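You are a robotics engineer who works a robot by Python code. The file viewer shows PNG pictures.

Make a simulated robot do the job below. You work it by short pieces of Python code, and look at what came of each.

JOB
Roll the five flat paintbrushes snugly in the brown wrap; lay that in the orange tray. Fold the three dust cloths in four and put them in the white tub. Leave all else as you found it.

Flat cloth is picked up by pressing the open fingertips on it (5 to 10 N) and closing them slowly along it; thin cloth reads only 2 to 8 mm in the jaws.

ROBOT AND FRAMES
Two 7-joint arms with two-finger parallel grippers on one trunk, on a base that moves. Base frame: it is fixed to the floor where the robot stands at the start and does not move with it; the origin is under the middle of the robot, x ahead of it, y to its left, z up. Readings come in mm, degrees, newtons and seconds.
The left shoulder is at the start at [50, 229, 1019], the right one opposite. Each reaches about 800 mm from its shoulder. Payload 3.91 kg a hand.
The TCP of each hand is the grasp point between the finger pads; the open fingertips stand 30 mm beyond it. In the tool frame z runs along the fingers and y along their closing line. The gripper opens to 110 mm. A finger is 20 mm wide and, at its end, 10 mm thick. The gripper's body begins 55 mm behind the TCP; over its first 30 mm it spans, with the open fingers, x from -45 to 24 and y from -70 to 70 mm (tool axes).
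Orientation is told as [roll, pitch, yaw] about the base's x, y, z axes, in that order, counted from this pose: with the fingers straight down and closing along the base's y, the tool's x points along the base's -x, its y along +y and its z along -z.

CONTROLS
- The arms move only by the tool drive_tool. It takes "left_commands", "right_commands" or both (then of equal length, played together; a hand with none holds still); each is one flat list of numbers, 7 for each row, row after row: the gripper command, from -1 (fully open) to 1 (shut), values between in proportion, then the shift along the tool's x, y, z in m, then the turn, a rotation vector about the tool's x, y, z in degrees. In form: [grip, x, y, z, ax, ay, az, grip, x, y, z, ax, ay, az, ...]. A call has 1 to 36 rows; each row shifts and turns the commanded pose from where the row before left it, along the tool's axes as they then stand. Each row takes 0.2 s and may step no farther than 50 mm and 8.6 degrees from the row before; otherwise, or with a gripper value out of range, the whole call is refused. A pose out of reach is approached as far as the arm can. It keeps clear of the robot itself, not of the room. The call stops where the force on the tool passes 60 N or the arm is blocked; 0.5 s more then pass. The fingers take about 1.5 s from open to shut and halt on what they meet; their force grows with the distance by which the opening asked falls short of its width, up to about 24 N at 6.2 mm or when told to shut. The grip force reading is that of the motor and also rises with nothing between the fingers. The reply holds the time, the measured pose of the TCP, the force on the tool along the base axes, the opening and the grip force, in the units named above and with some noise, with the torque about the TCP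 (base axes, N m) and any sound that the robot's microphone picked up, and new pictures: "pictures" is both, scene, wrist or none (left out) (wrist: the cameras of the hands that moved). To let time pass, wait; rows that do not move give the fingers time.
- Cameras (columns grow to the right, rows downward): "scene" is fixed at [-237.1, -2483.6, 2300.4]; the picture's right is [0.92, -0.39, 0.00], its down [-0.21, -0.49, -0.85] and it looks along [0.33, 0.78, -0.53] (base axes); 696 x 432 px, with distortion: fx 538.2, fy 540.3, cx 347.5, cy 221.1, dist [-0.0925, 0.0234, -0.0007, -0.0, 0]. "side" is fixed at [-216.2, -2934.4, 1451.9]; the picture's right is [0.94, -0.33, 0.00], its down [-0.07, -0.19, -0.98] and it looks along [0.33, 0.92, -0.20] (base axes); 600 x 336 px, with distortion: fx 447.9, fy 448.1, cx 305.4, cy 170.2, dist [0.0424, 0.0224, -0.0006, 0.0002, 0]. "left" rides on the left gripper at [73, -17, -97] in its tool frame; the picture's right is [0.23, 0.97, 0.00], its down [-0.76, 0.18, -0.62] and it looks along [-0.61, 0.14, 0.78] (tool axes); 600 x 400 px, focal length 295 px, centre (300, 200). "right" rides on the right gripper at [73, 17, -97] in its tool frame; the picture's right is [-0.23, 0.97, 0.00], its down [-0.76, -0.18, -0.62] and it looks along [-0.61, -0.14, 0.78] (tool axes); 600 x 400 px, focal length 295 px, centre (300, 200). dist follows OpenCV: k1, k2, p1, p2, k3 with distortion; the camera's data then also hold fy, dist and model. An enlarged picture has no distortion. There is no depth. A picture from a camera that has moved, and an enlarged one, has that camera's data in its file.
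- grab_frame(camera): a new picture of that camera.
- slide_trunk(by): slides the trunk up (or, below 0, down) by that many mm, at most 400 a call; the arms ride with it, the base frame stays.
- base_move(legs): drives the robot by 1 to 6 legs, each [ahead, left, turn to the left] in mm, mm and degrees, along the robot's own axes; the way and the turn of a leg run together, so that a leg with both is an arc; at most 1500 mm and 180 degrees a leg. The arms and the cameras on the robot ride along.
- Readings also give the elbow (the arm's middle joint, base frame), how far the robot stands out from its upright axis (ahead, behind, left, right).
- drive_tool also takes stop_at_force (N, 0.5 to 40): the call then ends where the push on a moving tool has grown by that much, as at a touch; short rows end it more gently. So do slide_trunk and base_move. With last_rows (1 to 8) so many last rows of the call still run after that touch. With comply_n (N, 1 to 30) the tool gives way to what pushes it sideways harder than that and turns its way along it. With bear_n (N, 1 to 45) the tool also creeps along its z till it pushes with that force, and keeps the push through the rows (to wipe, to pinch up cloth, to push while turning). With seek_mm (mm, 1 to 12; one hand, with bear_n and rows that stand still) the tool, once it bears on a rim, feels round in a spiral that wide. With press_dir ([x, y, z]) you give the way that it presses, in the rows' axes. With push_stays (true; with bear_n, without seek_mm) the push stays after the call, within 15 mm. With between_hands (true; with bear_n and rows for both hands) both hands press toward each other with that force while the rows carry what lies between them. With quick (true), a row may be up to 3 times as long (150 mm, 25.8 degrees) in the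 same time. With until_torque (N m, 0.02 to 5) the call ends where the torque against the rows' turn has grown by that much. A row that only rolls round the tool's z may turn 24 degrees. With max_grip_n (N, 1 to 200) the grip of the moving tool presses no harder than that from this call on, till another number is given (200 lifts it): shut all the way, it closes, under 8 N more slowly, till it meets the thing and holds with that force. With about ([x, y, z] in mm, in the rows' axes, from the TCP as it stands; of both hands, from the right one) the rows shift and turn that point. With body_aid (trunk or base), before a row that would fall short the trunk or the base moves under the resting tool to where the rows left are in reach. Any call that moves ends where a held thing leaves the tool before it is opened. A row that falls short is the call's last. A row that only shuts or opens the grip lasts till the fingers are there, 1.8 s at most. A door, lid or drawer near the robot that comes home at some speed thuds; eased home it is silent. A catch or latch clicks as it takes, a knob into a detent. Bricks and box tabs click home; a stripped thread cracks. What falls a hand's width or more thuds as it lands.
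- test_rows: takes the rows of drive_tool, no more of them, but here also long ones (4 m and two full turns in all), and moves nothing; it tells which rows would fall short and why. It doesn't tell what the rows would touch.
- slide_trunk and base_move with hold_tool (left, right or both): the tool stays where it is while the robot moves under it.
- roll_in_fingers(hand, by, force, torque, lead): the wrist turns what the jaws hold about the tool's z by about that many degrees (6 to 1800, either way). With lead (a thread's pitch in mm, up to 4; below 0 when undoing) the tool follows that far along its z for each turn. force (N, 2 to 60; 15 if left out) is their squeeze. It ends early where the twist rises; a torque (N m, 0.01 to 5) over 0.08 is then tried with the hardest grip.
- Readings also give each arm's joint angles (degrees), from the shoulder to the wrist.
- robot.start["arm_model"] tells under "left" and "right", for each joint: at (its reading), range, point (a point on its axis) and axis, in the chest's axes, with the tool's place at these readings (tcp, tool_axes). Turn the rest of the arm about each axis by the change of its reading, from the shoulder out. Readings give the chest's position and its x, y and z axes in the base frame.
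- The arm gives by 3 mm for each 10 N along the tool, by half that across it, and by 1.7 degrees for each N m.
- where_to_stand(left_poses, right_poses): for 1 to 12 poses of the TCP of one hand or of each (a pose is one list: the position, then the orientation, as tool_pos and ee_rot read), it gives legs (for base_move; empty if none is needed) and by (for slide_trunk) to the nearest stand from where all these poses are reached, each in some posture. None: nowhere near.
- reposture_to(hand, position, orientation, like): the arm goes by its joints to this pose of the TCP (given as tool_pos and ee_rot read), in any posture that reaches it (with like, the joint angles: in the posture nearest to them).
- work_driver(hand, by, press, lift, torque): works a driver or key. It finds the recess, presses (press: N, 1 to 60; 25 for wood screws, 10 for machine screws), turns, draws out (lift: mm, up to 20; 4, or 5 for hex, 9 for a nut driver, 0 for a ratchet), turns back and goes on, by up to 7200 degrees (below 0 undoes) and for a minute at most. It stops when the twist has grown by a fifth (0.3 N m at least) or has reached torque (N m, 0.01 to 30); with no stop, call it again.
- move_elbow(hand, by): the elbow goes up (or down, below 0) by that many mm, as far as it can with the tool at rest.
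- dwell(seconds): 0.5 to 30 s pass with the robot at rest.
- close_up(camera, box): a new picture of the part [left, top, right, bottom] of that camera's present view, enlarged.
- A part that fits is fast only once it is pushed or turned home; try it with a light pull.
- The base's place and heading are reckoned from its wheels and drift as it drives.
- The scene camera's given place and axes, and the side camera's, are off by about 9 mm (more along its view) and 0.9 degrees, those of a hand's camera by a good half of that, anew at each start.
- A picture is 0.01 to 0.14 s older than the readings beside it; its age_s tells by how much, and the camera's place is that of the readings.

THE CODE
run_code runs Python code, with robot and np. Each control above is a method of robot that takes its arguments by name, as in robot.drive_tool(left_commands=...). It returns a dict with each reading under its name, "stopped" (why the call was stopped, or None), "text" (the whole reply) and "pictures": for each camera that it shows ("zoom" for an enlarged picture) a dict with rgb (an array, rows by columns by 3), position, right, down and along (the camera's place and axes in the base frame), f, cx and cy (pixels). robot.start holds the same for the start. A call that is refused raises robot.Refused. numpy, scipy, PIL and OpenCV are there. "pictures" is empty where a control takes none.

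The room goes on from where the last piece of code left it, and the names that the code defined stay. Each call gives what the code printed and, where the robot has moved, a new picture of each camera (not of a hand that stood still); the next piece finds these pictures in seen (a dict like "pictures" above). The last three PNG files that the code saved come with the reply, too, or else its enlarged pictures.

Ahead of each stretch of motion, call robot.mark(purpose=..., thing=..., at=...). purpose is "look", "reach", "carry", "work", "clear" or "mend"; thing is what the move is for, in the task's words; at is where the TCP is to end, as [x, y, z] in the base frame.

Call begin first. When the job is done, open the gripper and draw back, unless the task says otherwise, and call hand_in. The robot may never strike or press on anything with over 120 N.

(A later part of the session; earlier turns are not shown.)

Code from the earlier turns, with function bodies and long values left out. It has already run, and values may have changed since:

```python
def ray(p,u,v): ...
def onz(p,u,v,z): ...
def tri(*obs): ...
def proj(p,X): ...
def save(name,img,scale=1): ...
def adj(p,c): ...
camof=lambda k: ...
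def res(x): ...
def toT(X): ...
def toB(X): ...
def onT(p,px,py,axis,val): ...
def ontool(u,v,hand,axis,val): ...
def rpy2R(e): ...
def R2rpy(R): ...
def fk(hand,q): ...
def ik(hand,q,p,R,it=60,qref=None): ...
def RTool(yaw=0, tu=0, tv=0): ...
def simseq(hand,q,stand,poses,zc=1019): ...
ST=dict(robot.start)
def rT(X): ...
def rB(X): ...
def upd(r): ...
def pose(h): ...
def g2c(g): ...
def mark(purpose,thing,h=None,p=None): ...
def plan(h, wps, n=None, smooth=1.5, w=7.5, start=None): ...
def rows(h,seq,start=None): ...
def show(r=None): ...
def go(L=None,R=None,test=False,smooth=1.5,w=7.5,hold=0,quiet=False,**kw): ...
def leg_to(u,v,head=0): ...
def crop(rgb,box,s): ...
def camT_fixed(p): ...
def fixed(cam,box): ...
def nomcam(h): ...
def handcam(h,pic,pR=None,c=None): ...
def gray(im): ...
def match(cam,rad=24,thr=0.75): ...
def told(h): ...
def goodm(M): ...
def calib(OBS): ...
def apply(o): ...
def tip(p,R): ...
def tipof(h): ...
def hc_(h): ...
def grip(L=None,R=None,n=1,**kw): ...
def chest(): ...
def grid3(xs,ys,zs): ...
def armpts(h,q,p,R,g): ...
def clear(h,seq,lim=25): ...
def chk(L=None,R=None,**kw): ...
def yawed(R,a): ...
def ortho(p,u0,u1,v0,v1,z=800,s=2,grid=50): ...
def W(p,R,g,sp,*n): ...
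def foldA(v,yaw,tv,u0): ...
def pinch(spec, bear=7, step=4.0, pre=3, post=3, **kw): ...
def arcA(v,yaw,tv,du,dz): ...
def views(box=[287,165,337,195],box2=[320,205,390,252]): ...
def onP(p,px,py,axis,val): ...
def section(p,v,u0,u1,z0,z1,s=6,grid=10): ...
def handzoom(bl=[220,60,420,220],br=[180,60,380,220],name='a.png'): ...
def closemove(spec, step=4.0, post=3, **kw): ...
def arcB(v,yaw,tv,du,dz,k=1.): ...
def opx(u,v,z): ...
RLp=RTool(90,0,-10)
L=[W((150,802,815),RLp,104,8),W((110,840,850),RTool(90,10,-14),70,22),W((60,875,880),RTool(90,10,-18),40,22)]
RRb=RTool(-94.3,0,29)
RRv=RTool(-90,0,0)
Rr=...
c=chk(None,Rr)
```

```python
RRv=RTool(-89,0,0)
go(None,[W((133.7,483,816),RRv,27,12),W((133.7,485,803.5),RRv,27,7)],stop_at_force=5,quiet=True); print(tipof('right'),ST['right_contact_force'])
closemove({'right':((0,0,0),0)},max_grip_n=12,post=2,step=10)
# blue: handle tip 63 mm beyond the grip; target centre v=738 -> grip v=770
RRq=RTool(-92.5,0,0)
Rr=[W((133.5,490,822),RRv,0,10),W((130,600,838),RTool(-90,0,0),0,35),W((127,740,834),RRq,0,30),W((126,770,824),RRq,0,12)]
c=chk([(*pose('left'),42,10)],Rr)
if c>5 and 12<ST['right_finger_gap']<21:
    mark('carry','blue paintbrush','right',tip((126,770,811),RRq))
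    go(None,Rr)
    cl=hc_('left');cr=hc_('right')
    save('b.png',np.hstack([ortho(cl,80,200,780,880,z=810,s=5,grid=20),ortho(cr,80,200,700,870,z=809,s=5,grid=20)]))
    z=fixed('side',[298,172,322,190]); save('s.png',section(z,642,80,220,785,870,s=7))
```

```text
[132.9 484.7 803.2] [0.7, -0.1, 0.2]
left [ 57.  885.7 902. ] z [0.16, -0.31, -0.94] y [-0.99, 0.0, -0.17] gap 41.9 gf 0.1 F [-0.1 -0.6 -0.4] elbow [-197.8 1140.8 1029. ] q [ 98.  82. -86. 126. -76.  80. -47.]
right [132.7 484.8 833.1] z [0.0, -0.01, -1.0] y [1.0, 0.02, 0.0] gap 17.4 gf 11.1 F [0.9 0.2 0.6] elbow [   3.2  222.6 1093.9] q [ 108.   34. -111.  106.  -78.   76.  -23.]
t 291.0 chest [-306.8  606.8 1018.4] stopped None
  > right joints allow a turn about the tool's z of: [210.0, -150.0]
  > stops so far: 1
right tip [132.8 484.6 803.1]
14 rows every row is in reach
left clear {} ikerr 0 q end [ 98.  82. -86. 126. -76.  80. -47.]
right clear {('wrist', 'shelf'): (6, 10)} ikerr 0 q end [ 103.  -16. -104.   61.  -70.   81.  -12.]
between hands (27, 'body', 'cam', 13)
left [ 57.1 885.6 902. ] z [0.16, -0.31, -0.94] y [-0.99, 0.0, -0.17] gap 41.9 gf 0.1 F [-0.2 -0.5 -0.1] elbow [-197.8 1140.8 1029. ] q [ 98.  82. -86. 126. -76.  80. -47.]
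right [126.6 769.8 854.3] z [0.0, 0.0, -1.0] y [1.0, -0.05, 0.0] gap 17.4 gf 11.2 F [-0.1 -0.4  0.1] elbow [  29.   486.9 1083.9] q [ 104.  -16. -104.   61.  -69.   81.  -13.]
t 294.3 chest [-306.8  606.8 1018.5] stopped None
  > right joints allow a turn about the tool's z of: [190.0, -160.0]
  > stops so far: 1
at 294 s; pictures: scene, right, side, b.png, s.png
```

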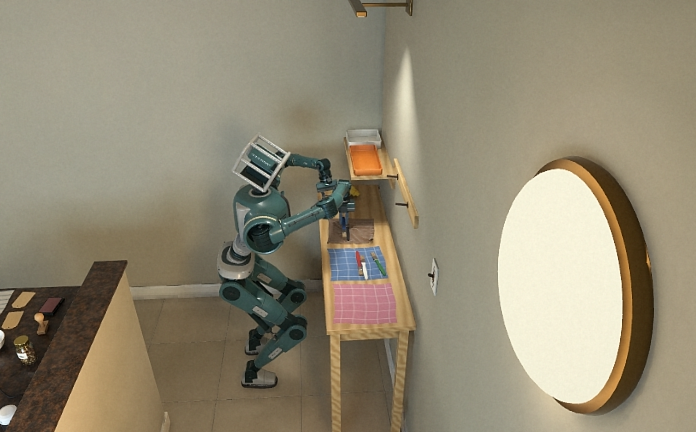

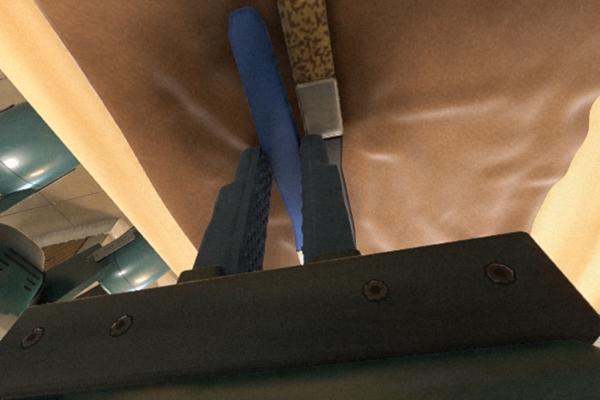

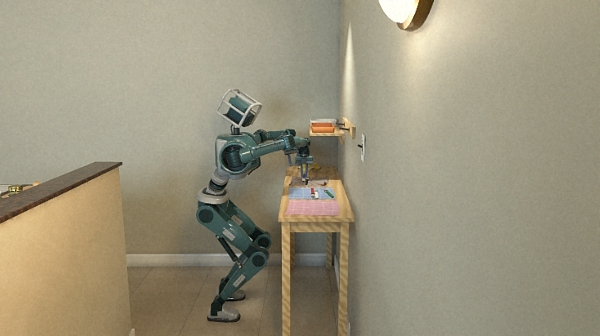

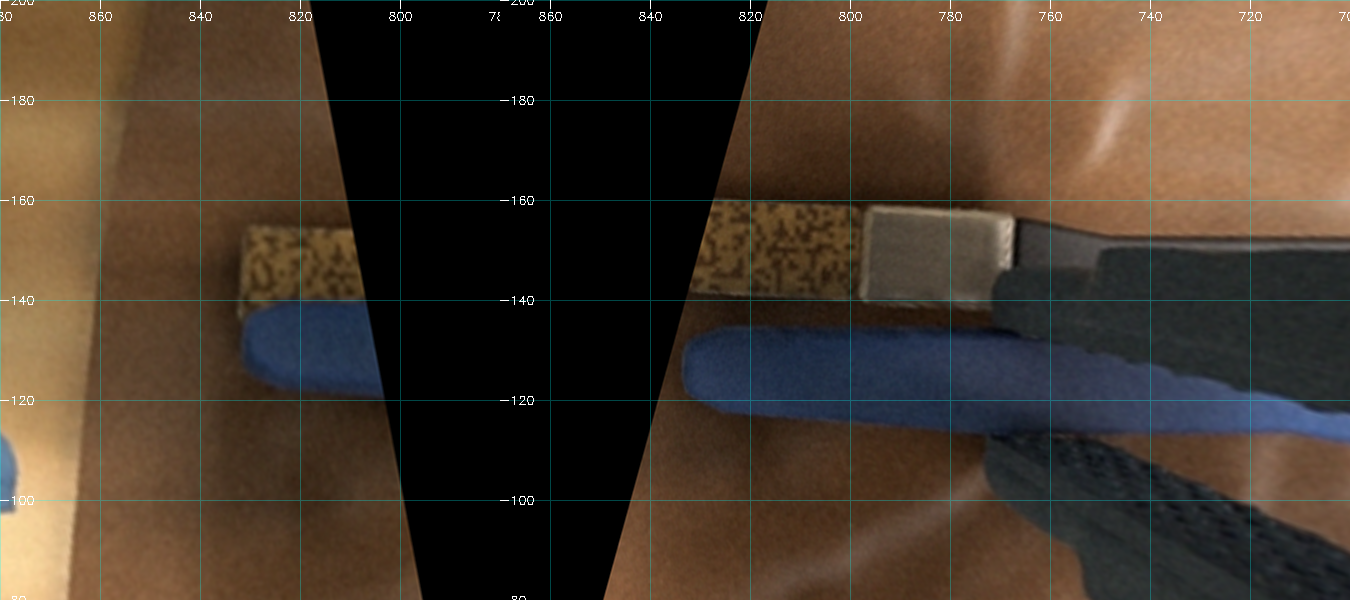

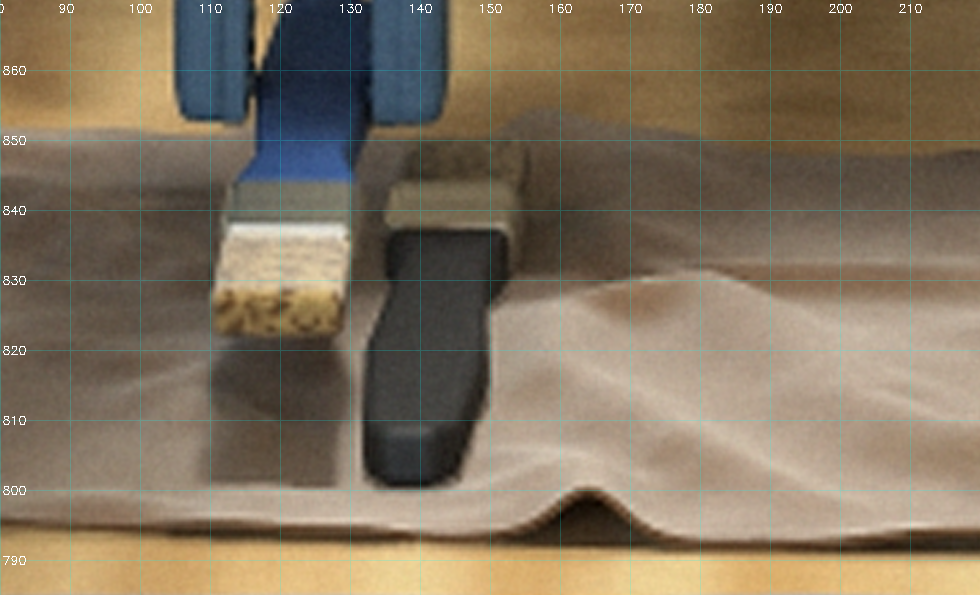

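```python
RRq=RTool(-93,0,0)
mark('carry','blue paintbrush','right',tip((127.6,770,812),RRq))
go(None,[W((127.6,770,812),RRq,0,5)],stop_at_force=3,quiet=True); print(tipof('right'),ST['right_contact_force'])
RRv=RTool(-89.5,0,0)
Rr=[W((127.6,770,812),RRq,24,4,3),W((128,764,826),RRq,26,10),W((140,690,836),RRq,27,28),W((168,560,838),RRv,27,35),W((174.5,525,824),RRv,27,16)]
c=chk(None,Rr)
if c>4:
    mark('reach','red paintbrush','right',tip((174.5,525,803.5),RRv))
    go(None,Rr)
    cl=hc_('left');cr=hc_('right')
    save('b.png',ortho(cr,80,310,440,660,z=809,s=4,grid=20))
    z=fixed('side',[298,172,322,190]); save('s.png',section(z,642,80,220,785,870,s=7))
```

```text
[127.6 769.8 812.5] [0.7, -0.3, 1.5]
15 rows every row is in reach
right clear {('wrist', 'shelf'): (10, 5)} ikerr 0 q end [ 108.   24. -110.   92.  -74.   78.  -27.]
left [ 57.  885.7 901.9] z [0.16, -0.31, -0.94] y [-0.99, 0.0, -0.17] gap 41.9 gf 0.0 F [-0.1 -0.4 -0.1] elbow [-197.8 1140.8 1029. ] q [ 98.  82. -86. 126. -76.  80. -47.]
right [174.3 524.8 853. ] z [-0.01, 0.0, -1.0] y [1.0, 0.0, -0.01] gap 26.7 gf 0.1 F [0.3 0.2 0.3] elbow [  24.3  269.  1099.9] q [ 108.   24. -109.   92.  -74.   78.  -27.]
t 298.9 chest [-306.9  606.9 1018.7] stopped None
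  > right joints allow a turn about the tool's z of: [210.0, -140.0]
  > stops so far: 1
at 299 s; pictures: scene, right, side, b.png, s.png
```

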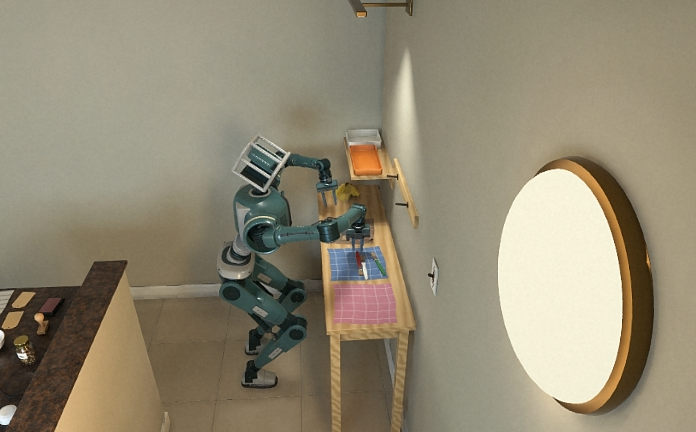

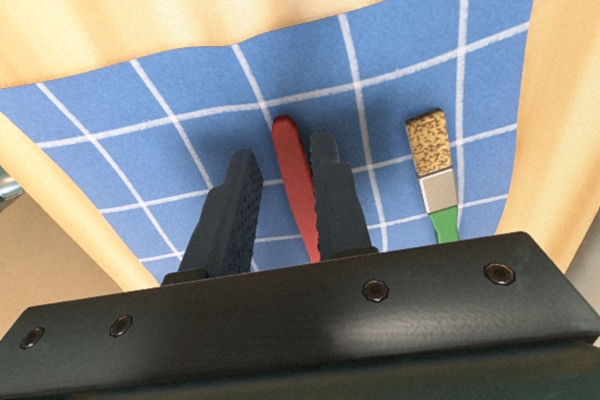

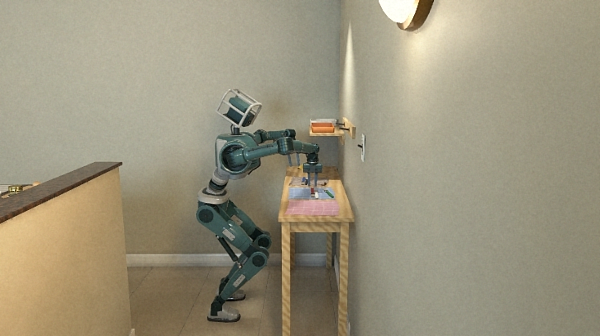

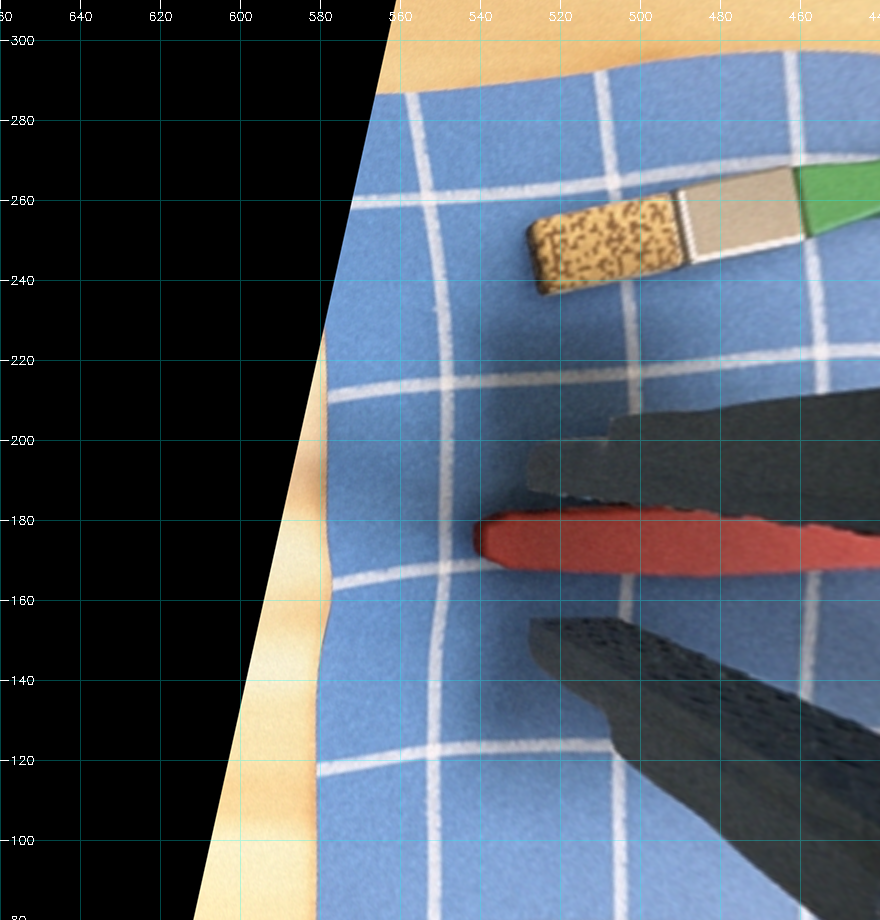

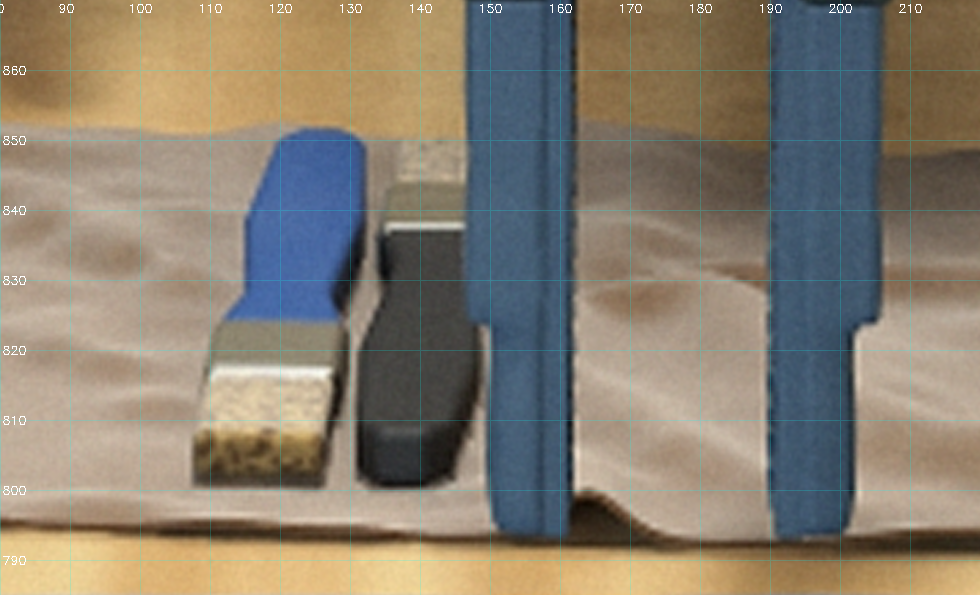

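```python
RRv=RTool(-89.5,0,10); RRq=RTool(-93.7,0,10)
go(None,[W((174.8,523,814),RRv,25,8),W((174.8,522,804),RRv,25,7)],stop_at_force=5,quiet=True); print(tipof('right'),ST['right_contact_force'])
closemove({'right':((0,0,0),0)},max_grip_n=16,post=2,step=10)
Rr=[W((173.5,524,822),RRv,0,8),W((165,620,838),RTool(-91,0,10),0,35),W((152,770,834),RRq,0,30),W((149.8,814,823),RRq,0,14)]
pL,RL_=pose('left')
L=[W((50,900,880),RTool(90,10,-18),30,5)]
c=chk(L,Rr)
if c>4 and 12<ST['right_finger_gap']<21:
    mark('carry','red paintbrush','right',tip((149.8,814,814),RRq))
    go(L,Rr)
    cl=hc_('left');cr=hc_('right')
    save('b.png',ortho(cr,80,200,700,870,z=810,s=5,grid=20))
    z=fixed('side',[298,172,322,190]); save('s.png',section(z,642,80,220,785,870,s=7))
```

```text
[174.1 522.1 803.3] [0.4, 0.1, 0.2]
left [ 57.  885.7 902. ] z [0.16, -0.31, -0.94] y [-0.99, 0.0, -0.17] gap 41.9 gf 0.1 F [-0.2 -0.5 -0.1] elbow [-197.8 1140.8 1029. ] q [ 98.  82. -86. 126. -76.  80. -47.]
right [174.3 516.7 833.1] z [0.0, 0.18, -0.98] y [1.0, 0.01, 0.0] gap 14.6 gf 15.5 F [0.3 0.  0.3] elbow [  14.3  232.7 1075.1] q [ 103.   32. -108.   96.  -74.   70.  -30.]
t 302.2 chest [-306.9  606.8 1018.7] stopped None
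  > right joints allow a turn about the tool's z of: [220.0, -140.0]
  > stops so far: 1
right tip [174.3 522.  803.6]
15 rows every row is in reach
left clear {} ikerr 0 q end [ 99.  87. -85. 126. -74.  82. -52.]
right clear {('wrist', 'shelf'): (9, 10), ('fore', 'shelf'): (16, 12)} ikerr 0 q end [ 100.  -19. -102.   52.  -69.   75.  -17.]
between hands (61, 'body', 'cam', 14)
left [ 44.5 909.8 908.1] z [0.17, -0.32, -0.93] y [-0.98, 0.0, -0.17] gap 29.8 gf 0.0 F [-0.2 -0.8 -0.2] elbow [-225.7 1145.  1025. ] q [ 98.  87. -85. 126. -73.  82. -52.]
right [149.1 808.7 851.4] z [0.0, 0.17, -0.99] y [1.0, -0.06, -0.01] gap 14.6 gf 15.2 F [0.3 0.  0.1] elbow [  26.   501.7 1065. ] q [ 100.  -19. -102.   52.  -69.   75.  -18.]
t 305.7 chest [-307.2  606.7 1018. ] stopped None
  > left joints allow a turn about the tool's z of: [120.0, -220.0]
  > right joints allow a turn about the tool's z of: [190.0, -150.0]
  > stops so far: 1
at 306 s; pictures: scene, right, left, side, b.png, s.png
```

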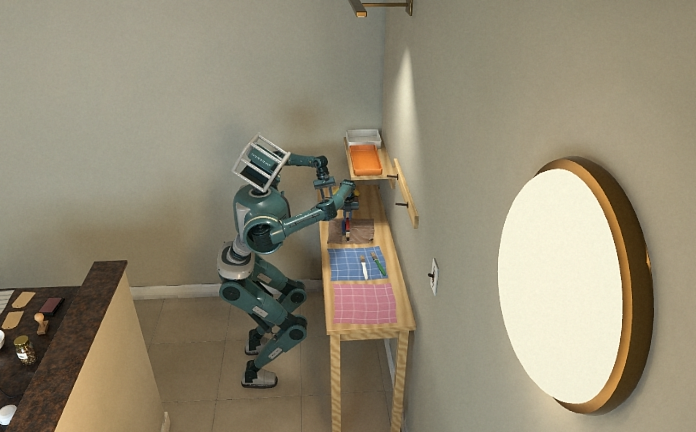

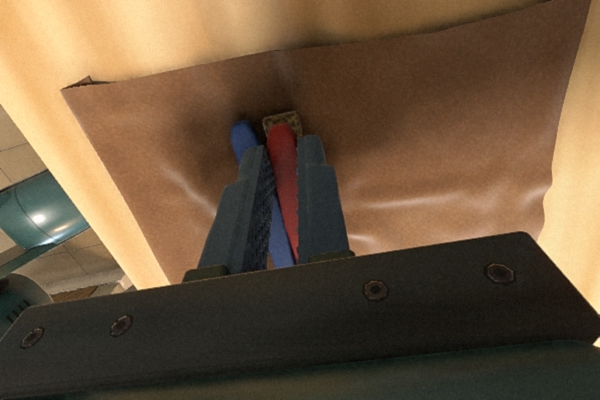

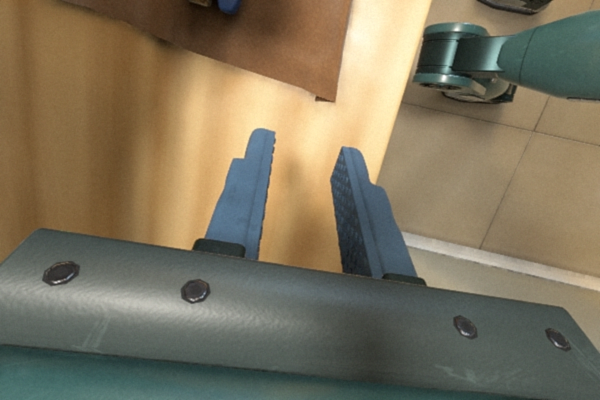

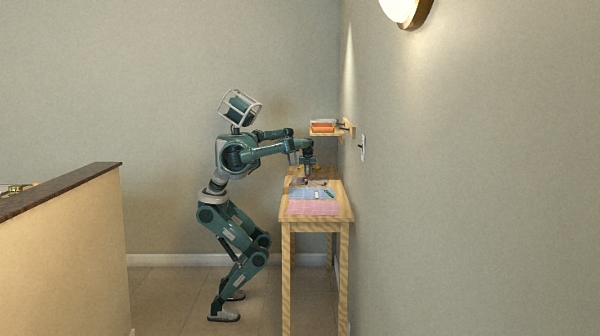

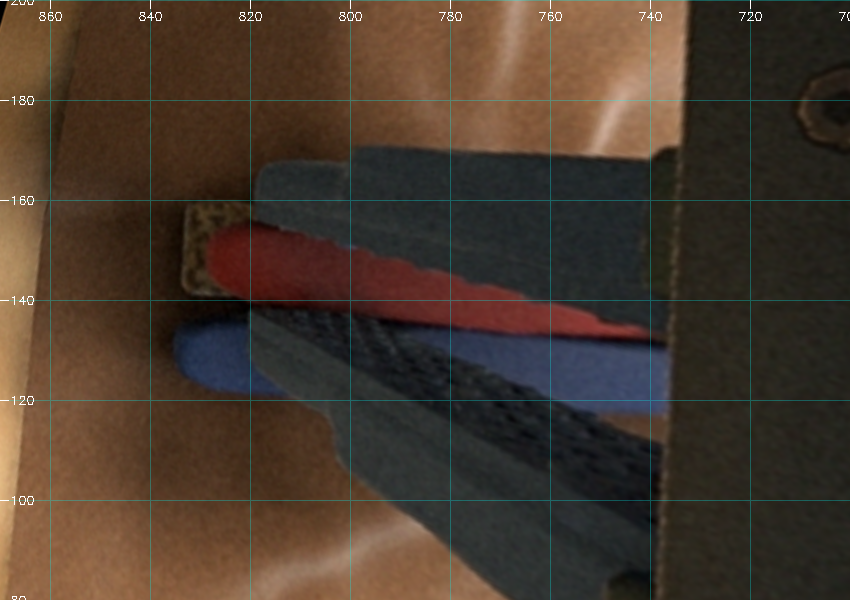

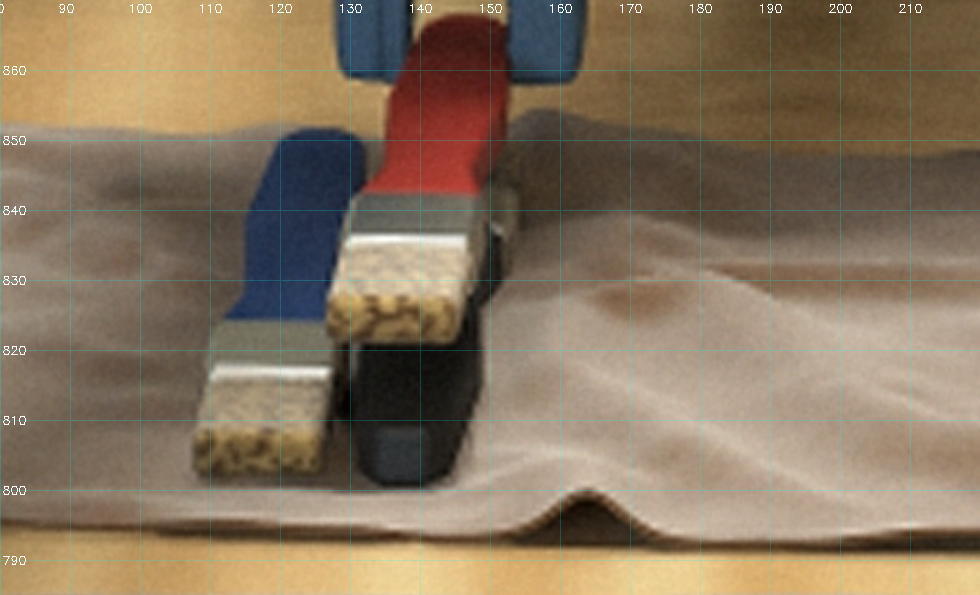

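```python
mark('carry','red paintbrush','right',tip((151,814.5,812.6),RRq))
go(None,[W((151,814.5,812.6),RRq,0,4)],stop_at_force=3,quiet=True); print(tipof('right'),ST['right_contact_force'])
RRv=RTool(-89.5,0,0)
Rr=[W((151,814.5,812.6),RRq,22,4,3),W((151,812,826),RRq,24,9),W((156,740,836),RRq,26,28),W((185,500,838),RRv,27,42),W((195,383,822),RRv,27,22)]
c=chk(None,Rr)
if c>4:
    mark('reach','white paintbrush','right',tip((195,378,803.5),RRv))
    go(None,Rr)
    cr=hc_('right')
    save('b.png',ortho(cr,120,320,310,500,z=809,s=4,grid=20))
    z=fixed('side',[298,172,322,190]); save('s.png',section(z,642,80,220,785,870,s=7))
```

```text
[151.2 814.9 813.1] [0.4, -0.4, 0.1]
20 rows every row is in reach
right clear {('fore', 'shelf'): (16, 5), ('wrist', 'shelf'): (10, 6)} ikerr 0 q end [ 110.   43. -113.   93.  -76.   80.  -44.]
left [ 44.7 909.8 908.3] z [0.17, -0.32, -0.93] y [-0.98, 0.0, -0.18] gap 29.8 gf 0.0 F [-0.3 -0.8 -0.3] elbow [-226.8 1144.6 1026. ] q [ 98.  87. -85. 126. -74.  81. -52.]
right [193.9 383.2 852.8] z [-0.01, -0.0, -1.0] y [1.0, 0.01, -0.01] gap 24.8 gf 0.1 F [0.5 0.1 0.4] elbow [ -25.3  181.4 1090.1] q [ 109.   43. -113.   93.  -76.   80.  -44.]
t 311.2 chest [-307.   606.9 1018.9] stopped None
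  > right joints allow a turn about the tool's z of: [220.0, -130.0]
  > stops so far: 1
at 311 s; pictures: scene, right, side, b.png, s.png
```

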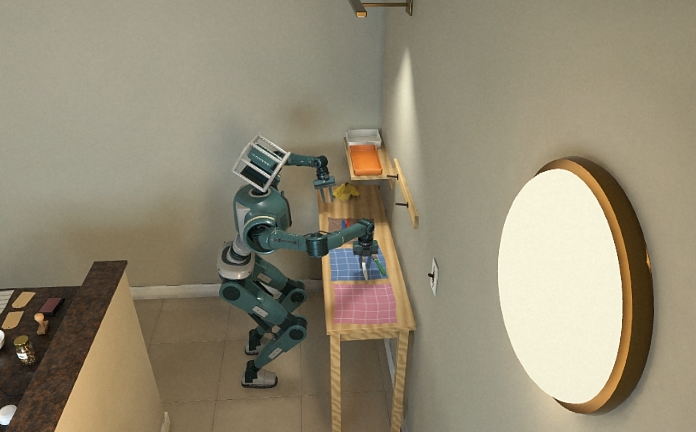

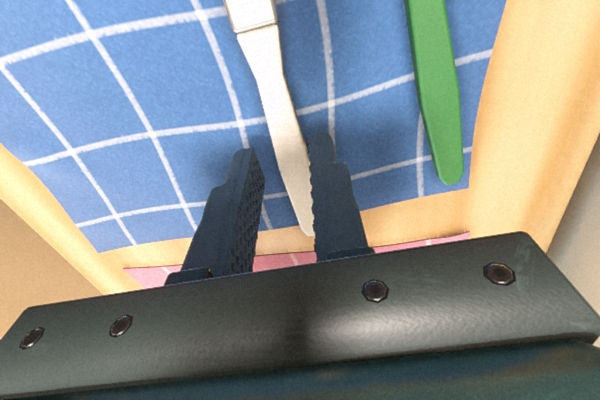

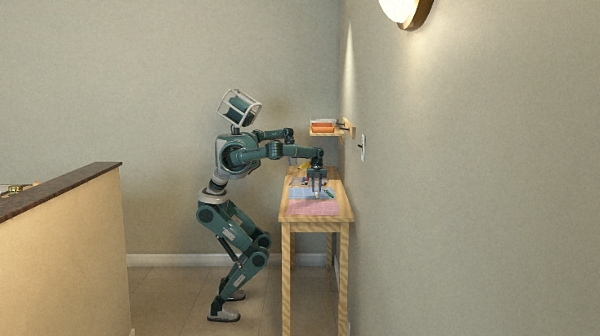

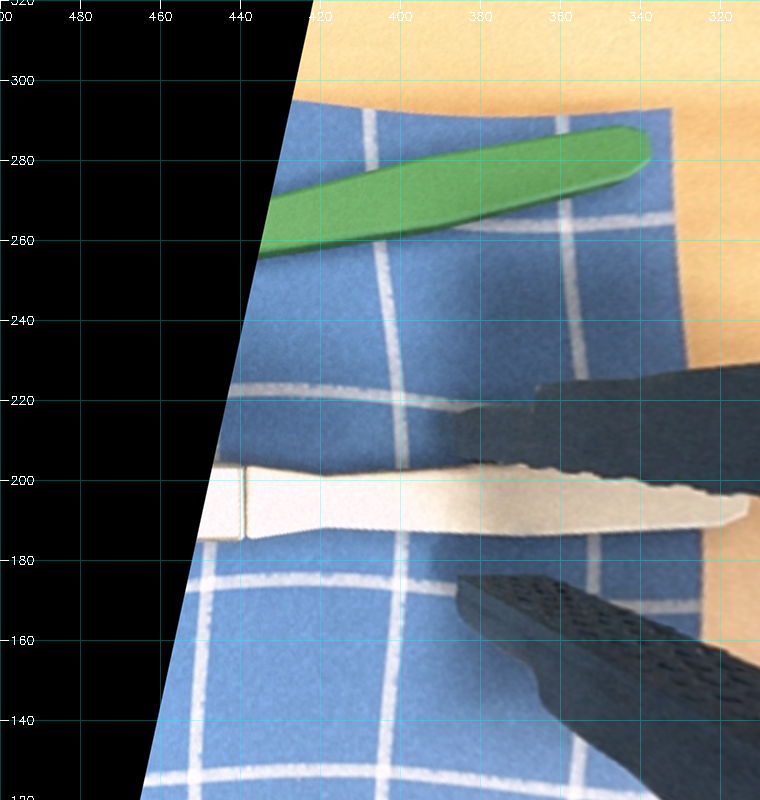

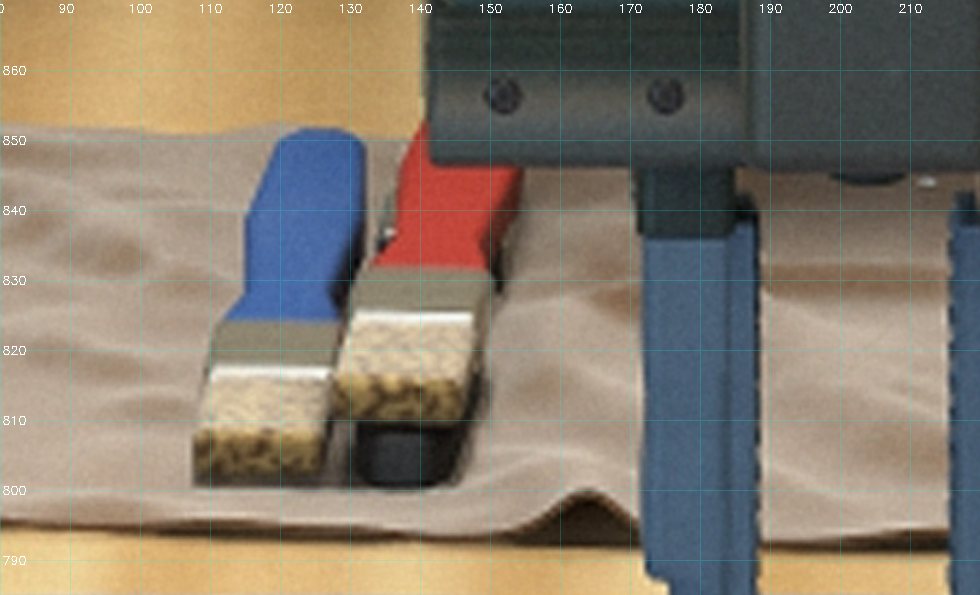

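```python
RRv=RTool(-89.8,0,0); RRq=RTool(-93.5,0,0)
go(None,[W((195.3,377,814),RRv,27,8),W((195.3,375,804.6),RRv,27,7)],stop_at_force=5,quiet=True); print(tipof('right'),ST['right_contact_force'])
closemove({'right':((0,0,0),0)},max_grip_n=14,post=2,step=10)
Rr=[W((194,378,826),RRv,0,9),W((160,480,846),RTool(-91,0,0),0,38),W((124,660,842),RRq,0,35),W((121.2,703,829),RRq,0,14)]
c=chk(None,Rr)
if c>4 and 12<ST['right_finger_gap']<21:
    mark('carry','white paintbrush','right',tip((121.2,703,821),RRq))
    go(None,Rr)
    cr=hc_('right')
    save('b.png',ortho(cr,80,200,640,810,z=815,s=5,grid=20))
    z=fixed('side',[298,172,322,190]); save('s.png',section(z,642,80,220,785,870,s=7))
```

```text
[195.8 374.2 804.6] [-0.1, 0.0, -0.2]
left [ 44.6 909.8 908.1] z [0.17, -0.32, -0.93] y [-0.98, 0.0, -0.17] gap 29.8 gf 0.1 F [ 0.  -0.7 -0.3] elbow [-226.8 1144.6 1026. ] q [ 98.  87. -85. 126. -74.  81. -52.]
right [195.5 374.3 834.6] z [0.0, -0.0, -1.0] y [1.0, 0.0, 0.0] gap 17.4 gf 14.8 F [-0.  -0.2  0.4] elbow [ -26.3  177.9 1082. ] q [ 107.   44. -114.   93.  -78.   78.  -44.]
t 314.2 chest [-306.9  606.9 1018.8] stopped None
  > right joints allow a turn about the tool's z of: [220.0, -120.0]
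  > stops so far: 1
right tip [195.6 374.2 804.6]
16 rows every row is in reach
right clear {('wrist', 'shelf'): (24, 15)} ikerr 0 q end [ 107.   -3. -105.   79.  -70.   78.   -8.]
left [ 44.6 909.8 908.1] z [0.17, -0.32, -0.93] y [-0.98, 0.0, -0.17] gap 29.8 gf 0.0 F [ 0.2 -0.6 -0.1] elbow [-225.8 1144.9 1025. ] q [ 99.  87. -85. 126. -73.  82. -52.]
right [121.2 703.9 860.2] z [-0.0, 0.0, -1.0] y [1.0, -0.06, -0.0] gap 17.4 gf 14.1 F [ 0.6 -0.4  0.2] elbow [  40.1  418.8 1104.8] q [ 107.   -3. -105.   79.  -69.   78.   -9.]
t 317.8 chest [-306.8  606.8 1017.6] stopped None
  > right joints allow a turn about the tool's z of: [200.0, -160.0]
  > stops so far: 1
at 318 s; pictures: scene, right, side, b.png, s.png
```

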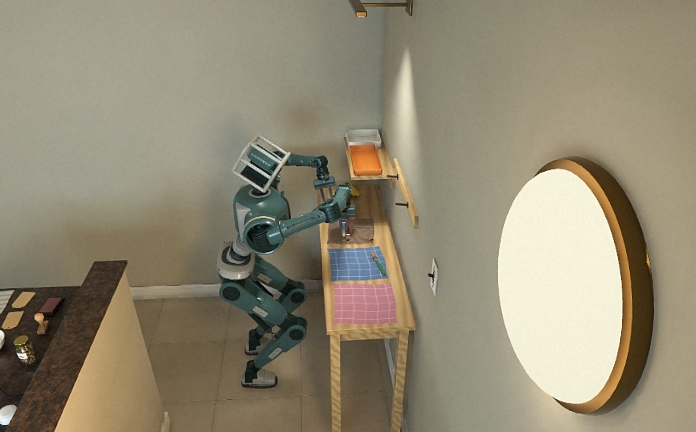

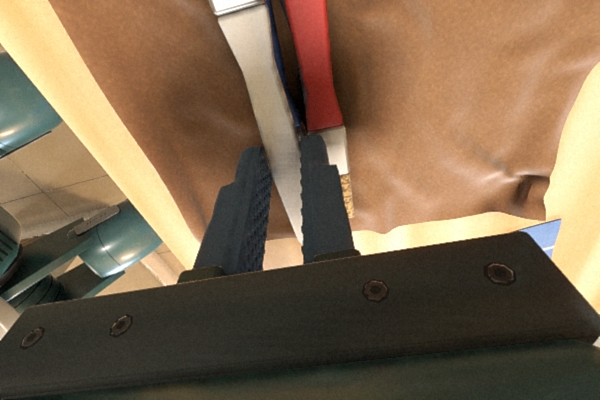

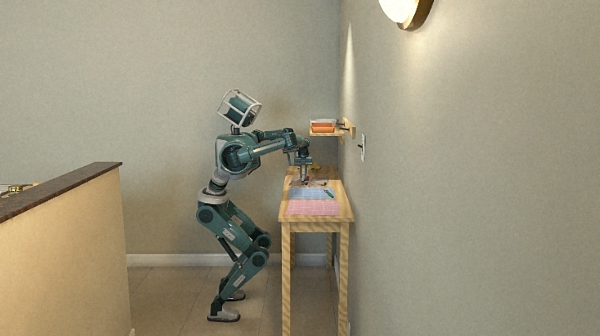

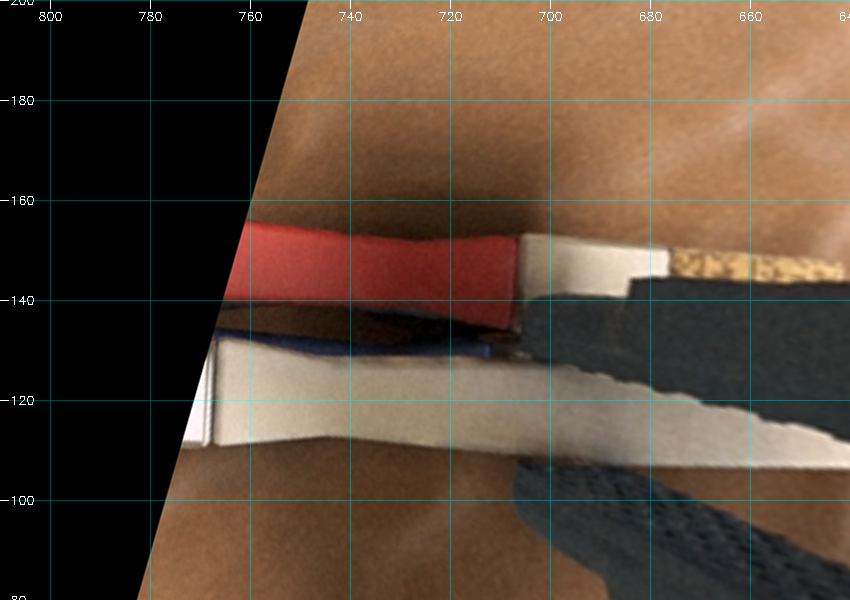

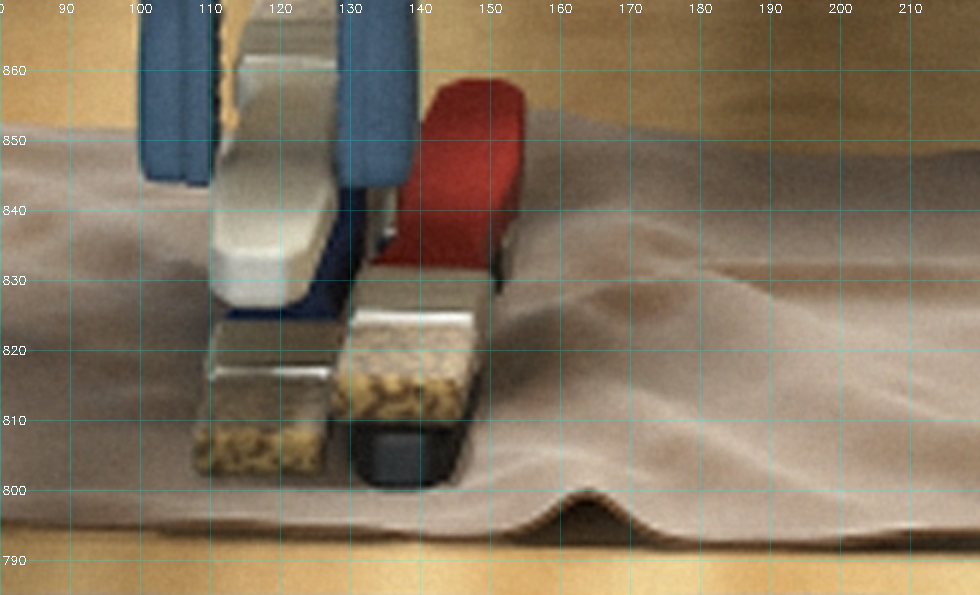

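```python
mark('carry','white paintbrush','right',tip((122,703,820),RRq))
go(None,[W((122,703,819.6),RRq,0,4)],stop_at_force=2.5,quiet=True); print(tipof('right'),ST['right_contact_force'])
RRv=RTool(-79,0,0)
Rr=[W((122,703,820),RRq,23.5,4,3),W((122,700,834),RRq,25,9),W((150,620,844),RTool(-90,0,0),27,30),W((240,460,842),RRv,28,42),W((271,399,820),RRv,28,20)]
c=chk(None,Rr)
if c>4:
    mark('reach','green paintbrush','right',tip((272,397,803.5),RRv))
    go(None,Rr)
    cr=hc_('right')
    save('b.png',ortho(cr,200,340,310,500,z=809,s=4,grid=20))
    z=fixed('side',[298,172,322,190]); save('s.png',section(z,642,80,220,785,870,s=7))
```

```text
[122.  702.7 820.3] [0.3, -0.2, 0.3]
17 rows every row is in reach
right clear {} ikerr 0 q end [ 103.   31. -109.   69.  -75.   83.  -65.]
left [ 44.6 909.8 908.1] z [0.17, -0.32, -0.93] y [-0.98, 0.0, -0.17] gap 29.8 gf 0.2 F [ 0.2 -0.5 -0.3] elbow [-226.9 1144.7 1025.9] q [ 98.  87. -85. 126. -74.  81. -52.]
right [270.6 398.5 848.5] z [0.0, 0.0, -1.0] y [0.98, 0.19, 0.0] gap 26.4 gf 0.2 F [0.  0.  0.7] elbow [  16.1  236.6 1071. ] q [ 102.   31. -108.   70.  -76.   83.  -64.]
t 323.0 chest [-306.7  606.4 1018.7] stopped None
  > right joints allow a turn about the tool's z of: [240.0, -100.0]
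  > stops so far: 1
at 323 s; pictures: scene, right, side, b.png, s.png
```

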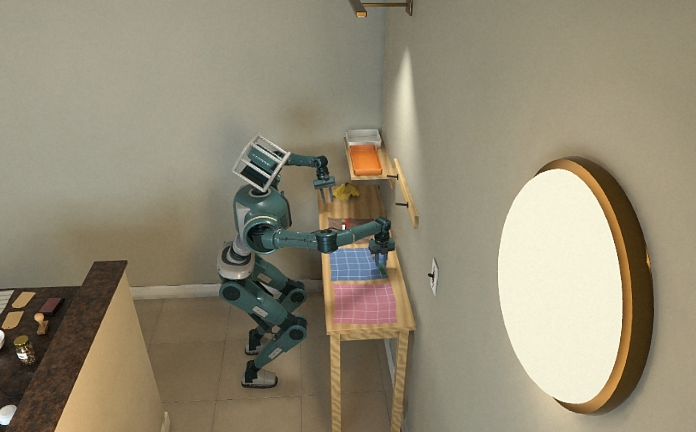

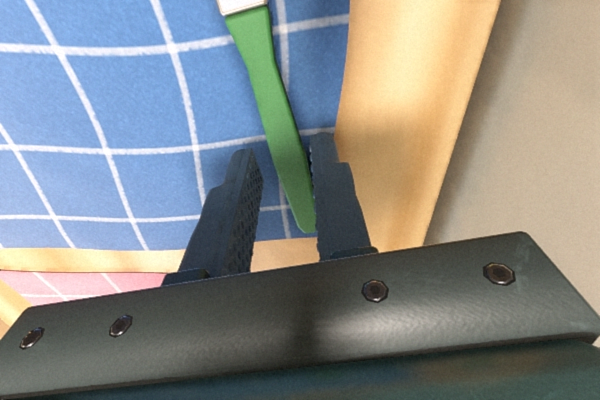

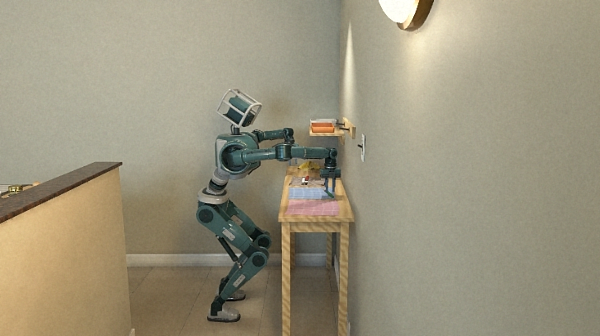

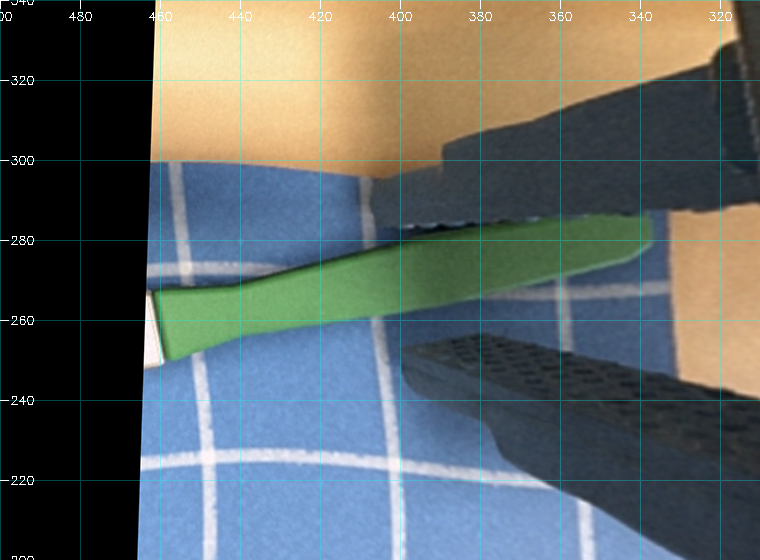

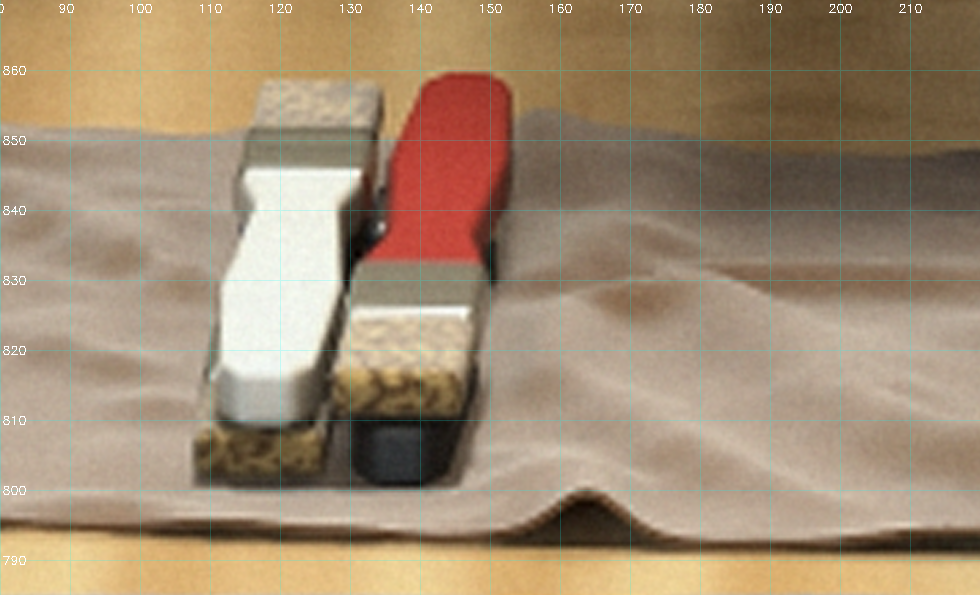

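```python
RRv=RTool(-79,0,0); RRq=RTool(-93.4,0,0)
go(None,[W((271.3,397,804),RRv,27,7)],stop_at_force=5,quiet=True); print(tipof('right'),ST['right_contact_force'])
closemove({'right':((0,0,0),0)},max_grip_n=14,post=2,step=10)
Rr=[W((269,400,828),RRv,0,9),W((220,490,850),RTool(-85,0,0),0,38),W((150,655,846),RRq,0,35),W((142.5,704,830),RRq,0,14)]
c=chk(None,Rr)
if c>4 and 12<ST['right_finger_gap']<21:
    mark('carry','green paintbrush','right',tip((142.5,704,822),RRq))
    go(None,Rr)
    cr=hc_('right')
    z=fixed('side',[298,172,322,190]); save('s.png',section(z,642,80,220,785,870,s=7))
```

```text
[271.2 397.4 804.9] [0.3, 0.1, 0.4]
left [ 44.6 909.8 908.1] z [0.17, -0.32, -0.93] y [-0.98, 0.0, -0.17] gap 29.8 gf 0.0 F [ 0.2 -0.6 -0.3] elbow [-226.7 1144.6 1025. ] q [ 98.  87. -85. 126. -73.  81. -52.]
right [271.  397.3 834.8] z [0.0, 0.0, -1.0] y [0.98, 0.2, 0.0] gap 17.4 gf 13.6 F [ 0.4 -0.1  0.5] elbow [  17.8  238.3 1067.9] q [ 102.   31. -110.   69.  -76.   81.  -65.]
t 325.7 chest [-306.7  606.5 1018.2] stopped None
  > right joints allow a turn about the tool's z of: [240.0, -100.0]
  > stops so far: 1
right tip [271.1 397.3 804.8]
16 rows every row is in reach
right clear {('wrist', 'shelf'): (22, 15)} ikerr 0 q end [ 106.   -4. -105.   73.  -69.   79.  -12.]
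left [ 44.6 909.8 908.1] z [0.17, -0.32, -0.93] y [-0.98, 0.0, -0.17] gap 29.8 gf 0.0 F [ 0.1 -0.4 -0.1] elbow [-226.8 1144.6 1026. ] q [ 98.  87. -85. 126. -74.  81. -52.]
right [144.9 704.6 860.4] z [-0.0, -0.0, -1.0] y [1.0, -0.07, -0.0] gap 17.4 gf 12.9 F [ 0.7 -0.3  0. ] elbow [  42.4  424.9 1095.8] q [ 105.   -5. -105.   72.  -70.   80.  -12.]
t 329.4 chest [-306.7  606.5 1019.2] stopped None
  > right joints allow a turn about the tool's z of: [200.0, -160.0]
  > stops so far: 1
at 329 s; pictures: scene, right, side, s.png
```

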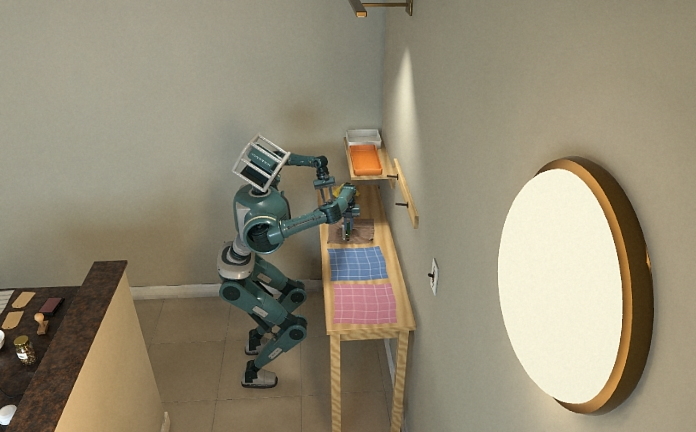

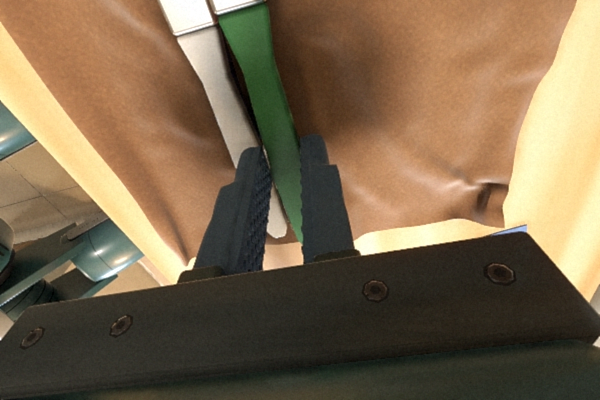

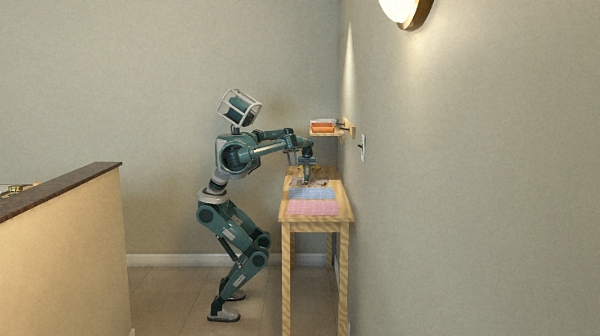

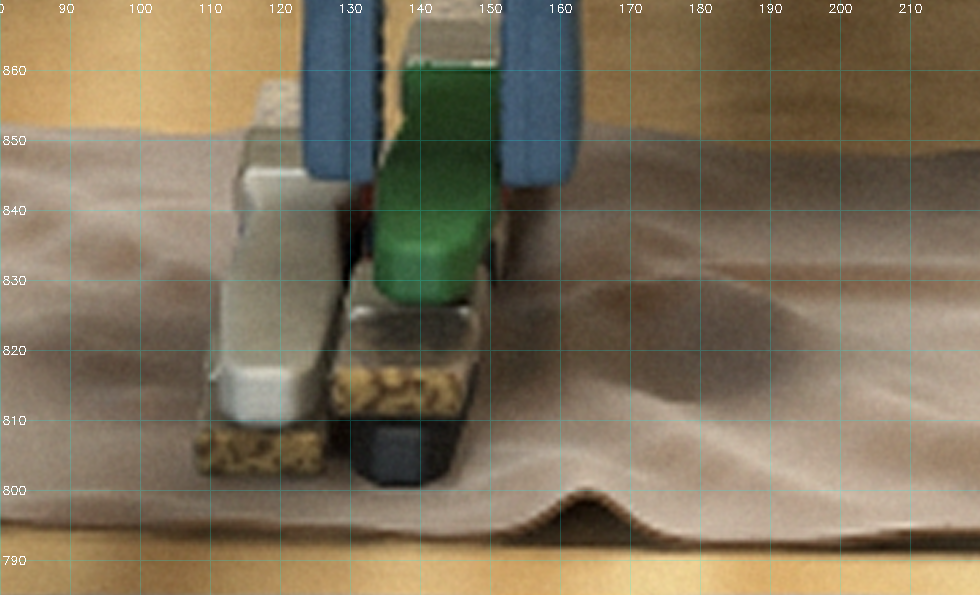

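```python
mark('carry','green paintbrush','right',tip((141.3,703.5,822),RRq))
go(None,[W((141.3,703.5,827),RRq,0,3),W((141.3,703.5,822),RRq,0,3)],stop_at_force=2.5,quiet=True); print(tipof('right'),ST['right_contact_force'])
RLa=RTool(86.5,0,-5); RRa=RTool(-93.5,0,5)
Rr=[W((141.3,703.5,822.3),RRq,23.5,4,3),W((140,701,840),RRq,25,9),W((80,660,848),RRa,28,25),W((37,631,826),RRa,30,16)]
L=[W((50,895,872),RTool(89,8,-15),30,6,4),W((48,867,828),RLa,32,8)]
c=chk(L,Rr)
if c>4:
    mark('reach','brown wrap','right',tip((37,631,803.5),RRa))
    go(L,Rr)
    cl=hc_('left');cr=hc_('right')
    save('b.png',np.hstack([ortho(cl,0,200,780,900,z=806,s=5,grid=20),ortho(cr,0,200,580,720,z=805,s=5,grid=20)]))
    z=fixed('side',[288,170,322,192]); save('s.png',section(z,630,0,180,785,880,s=6))
    z3=fixed('scene',[322,210,372,255]); save('s2.png',z3['rgb'],1.5)
```

```text
[140.9 703.5 822.8] [0.5, -0.5, 1.7]
13 rows every row is in reach
left clear {} ikerr 0 q end [ 95.  71. -90. 126. -83.  89. -39.]
right clear {('wrist', 'shelf'): (21, 4)} ikerr 0 q end [ 111.   15. -105.  112.  -75.   69.    7.]
between hands (46, 'cam', 'cam', 11)
left [ 48.  869.8 857.7] z [0.0, -0.09, -1.0] y [-1.0, 0.06, -0.01] gap 32.5 gf 0.1 F [-0.  -0.2 -0.1] elbow [-141.5 1124.  1028.2] q [ 94.  71. -89. 126. -83.  89. -38.]
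right [ 37.6 627.3 855.4] z [0.0, 0.09, -1.0] y [1.0, -0.06, -0.0] gap 30.4 gf 0.1 F [0.3 0.3 0.4] elbow [  33.4  317.1 1118. ] q [ 110.   15. -104.  113.  -76.   70.    7.]
t 334.3 chest [-306.7  606.5 1019.2] stopped None
  > left joints allow a turn about the tool's z of: [130.0, -210.0]
  > right joints allow a turn about the tool's z of: [220.0, -180.0]
  > stops so far: 1
at 334 s; pictures: scene, right, left, side, b.png, s.png, s2.png
```

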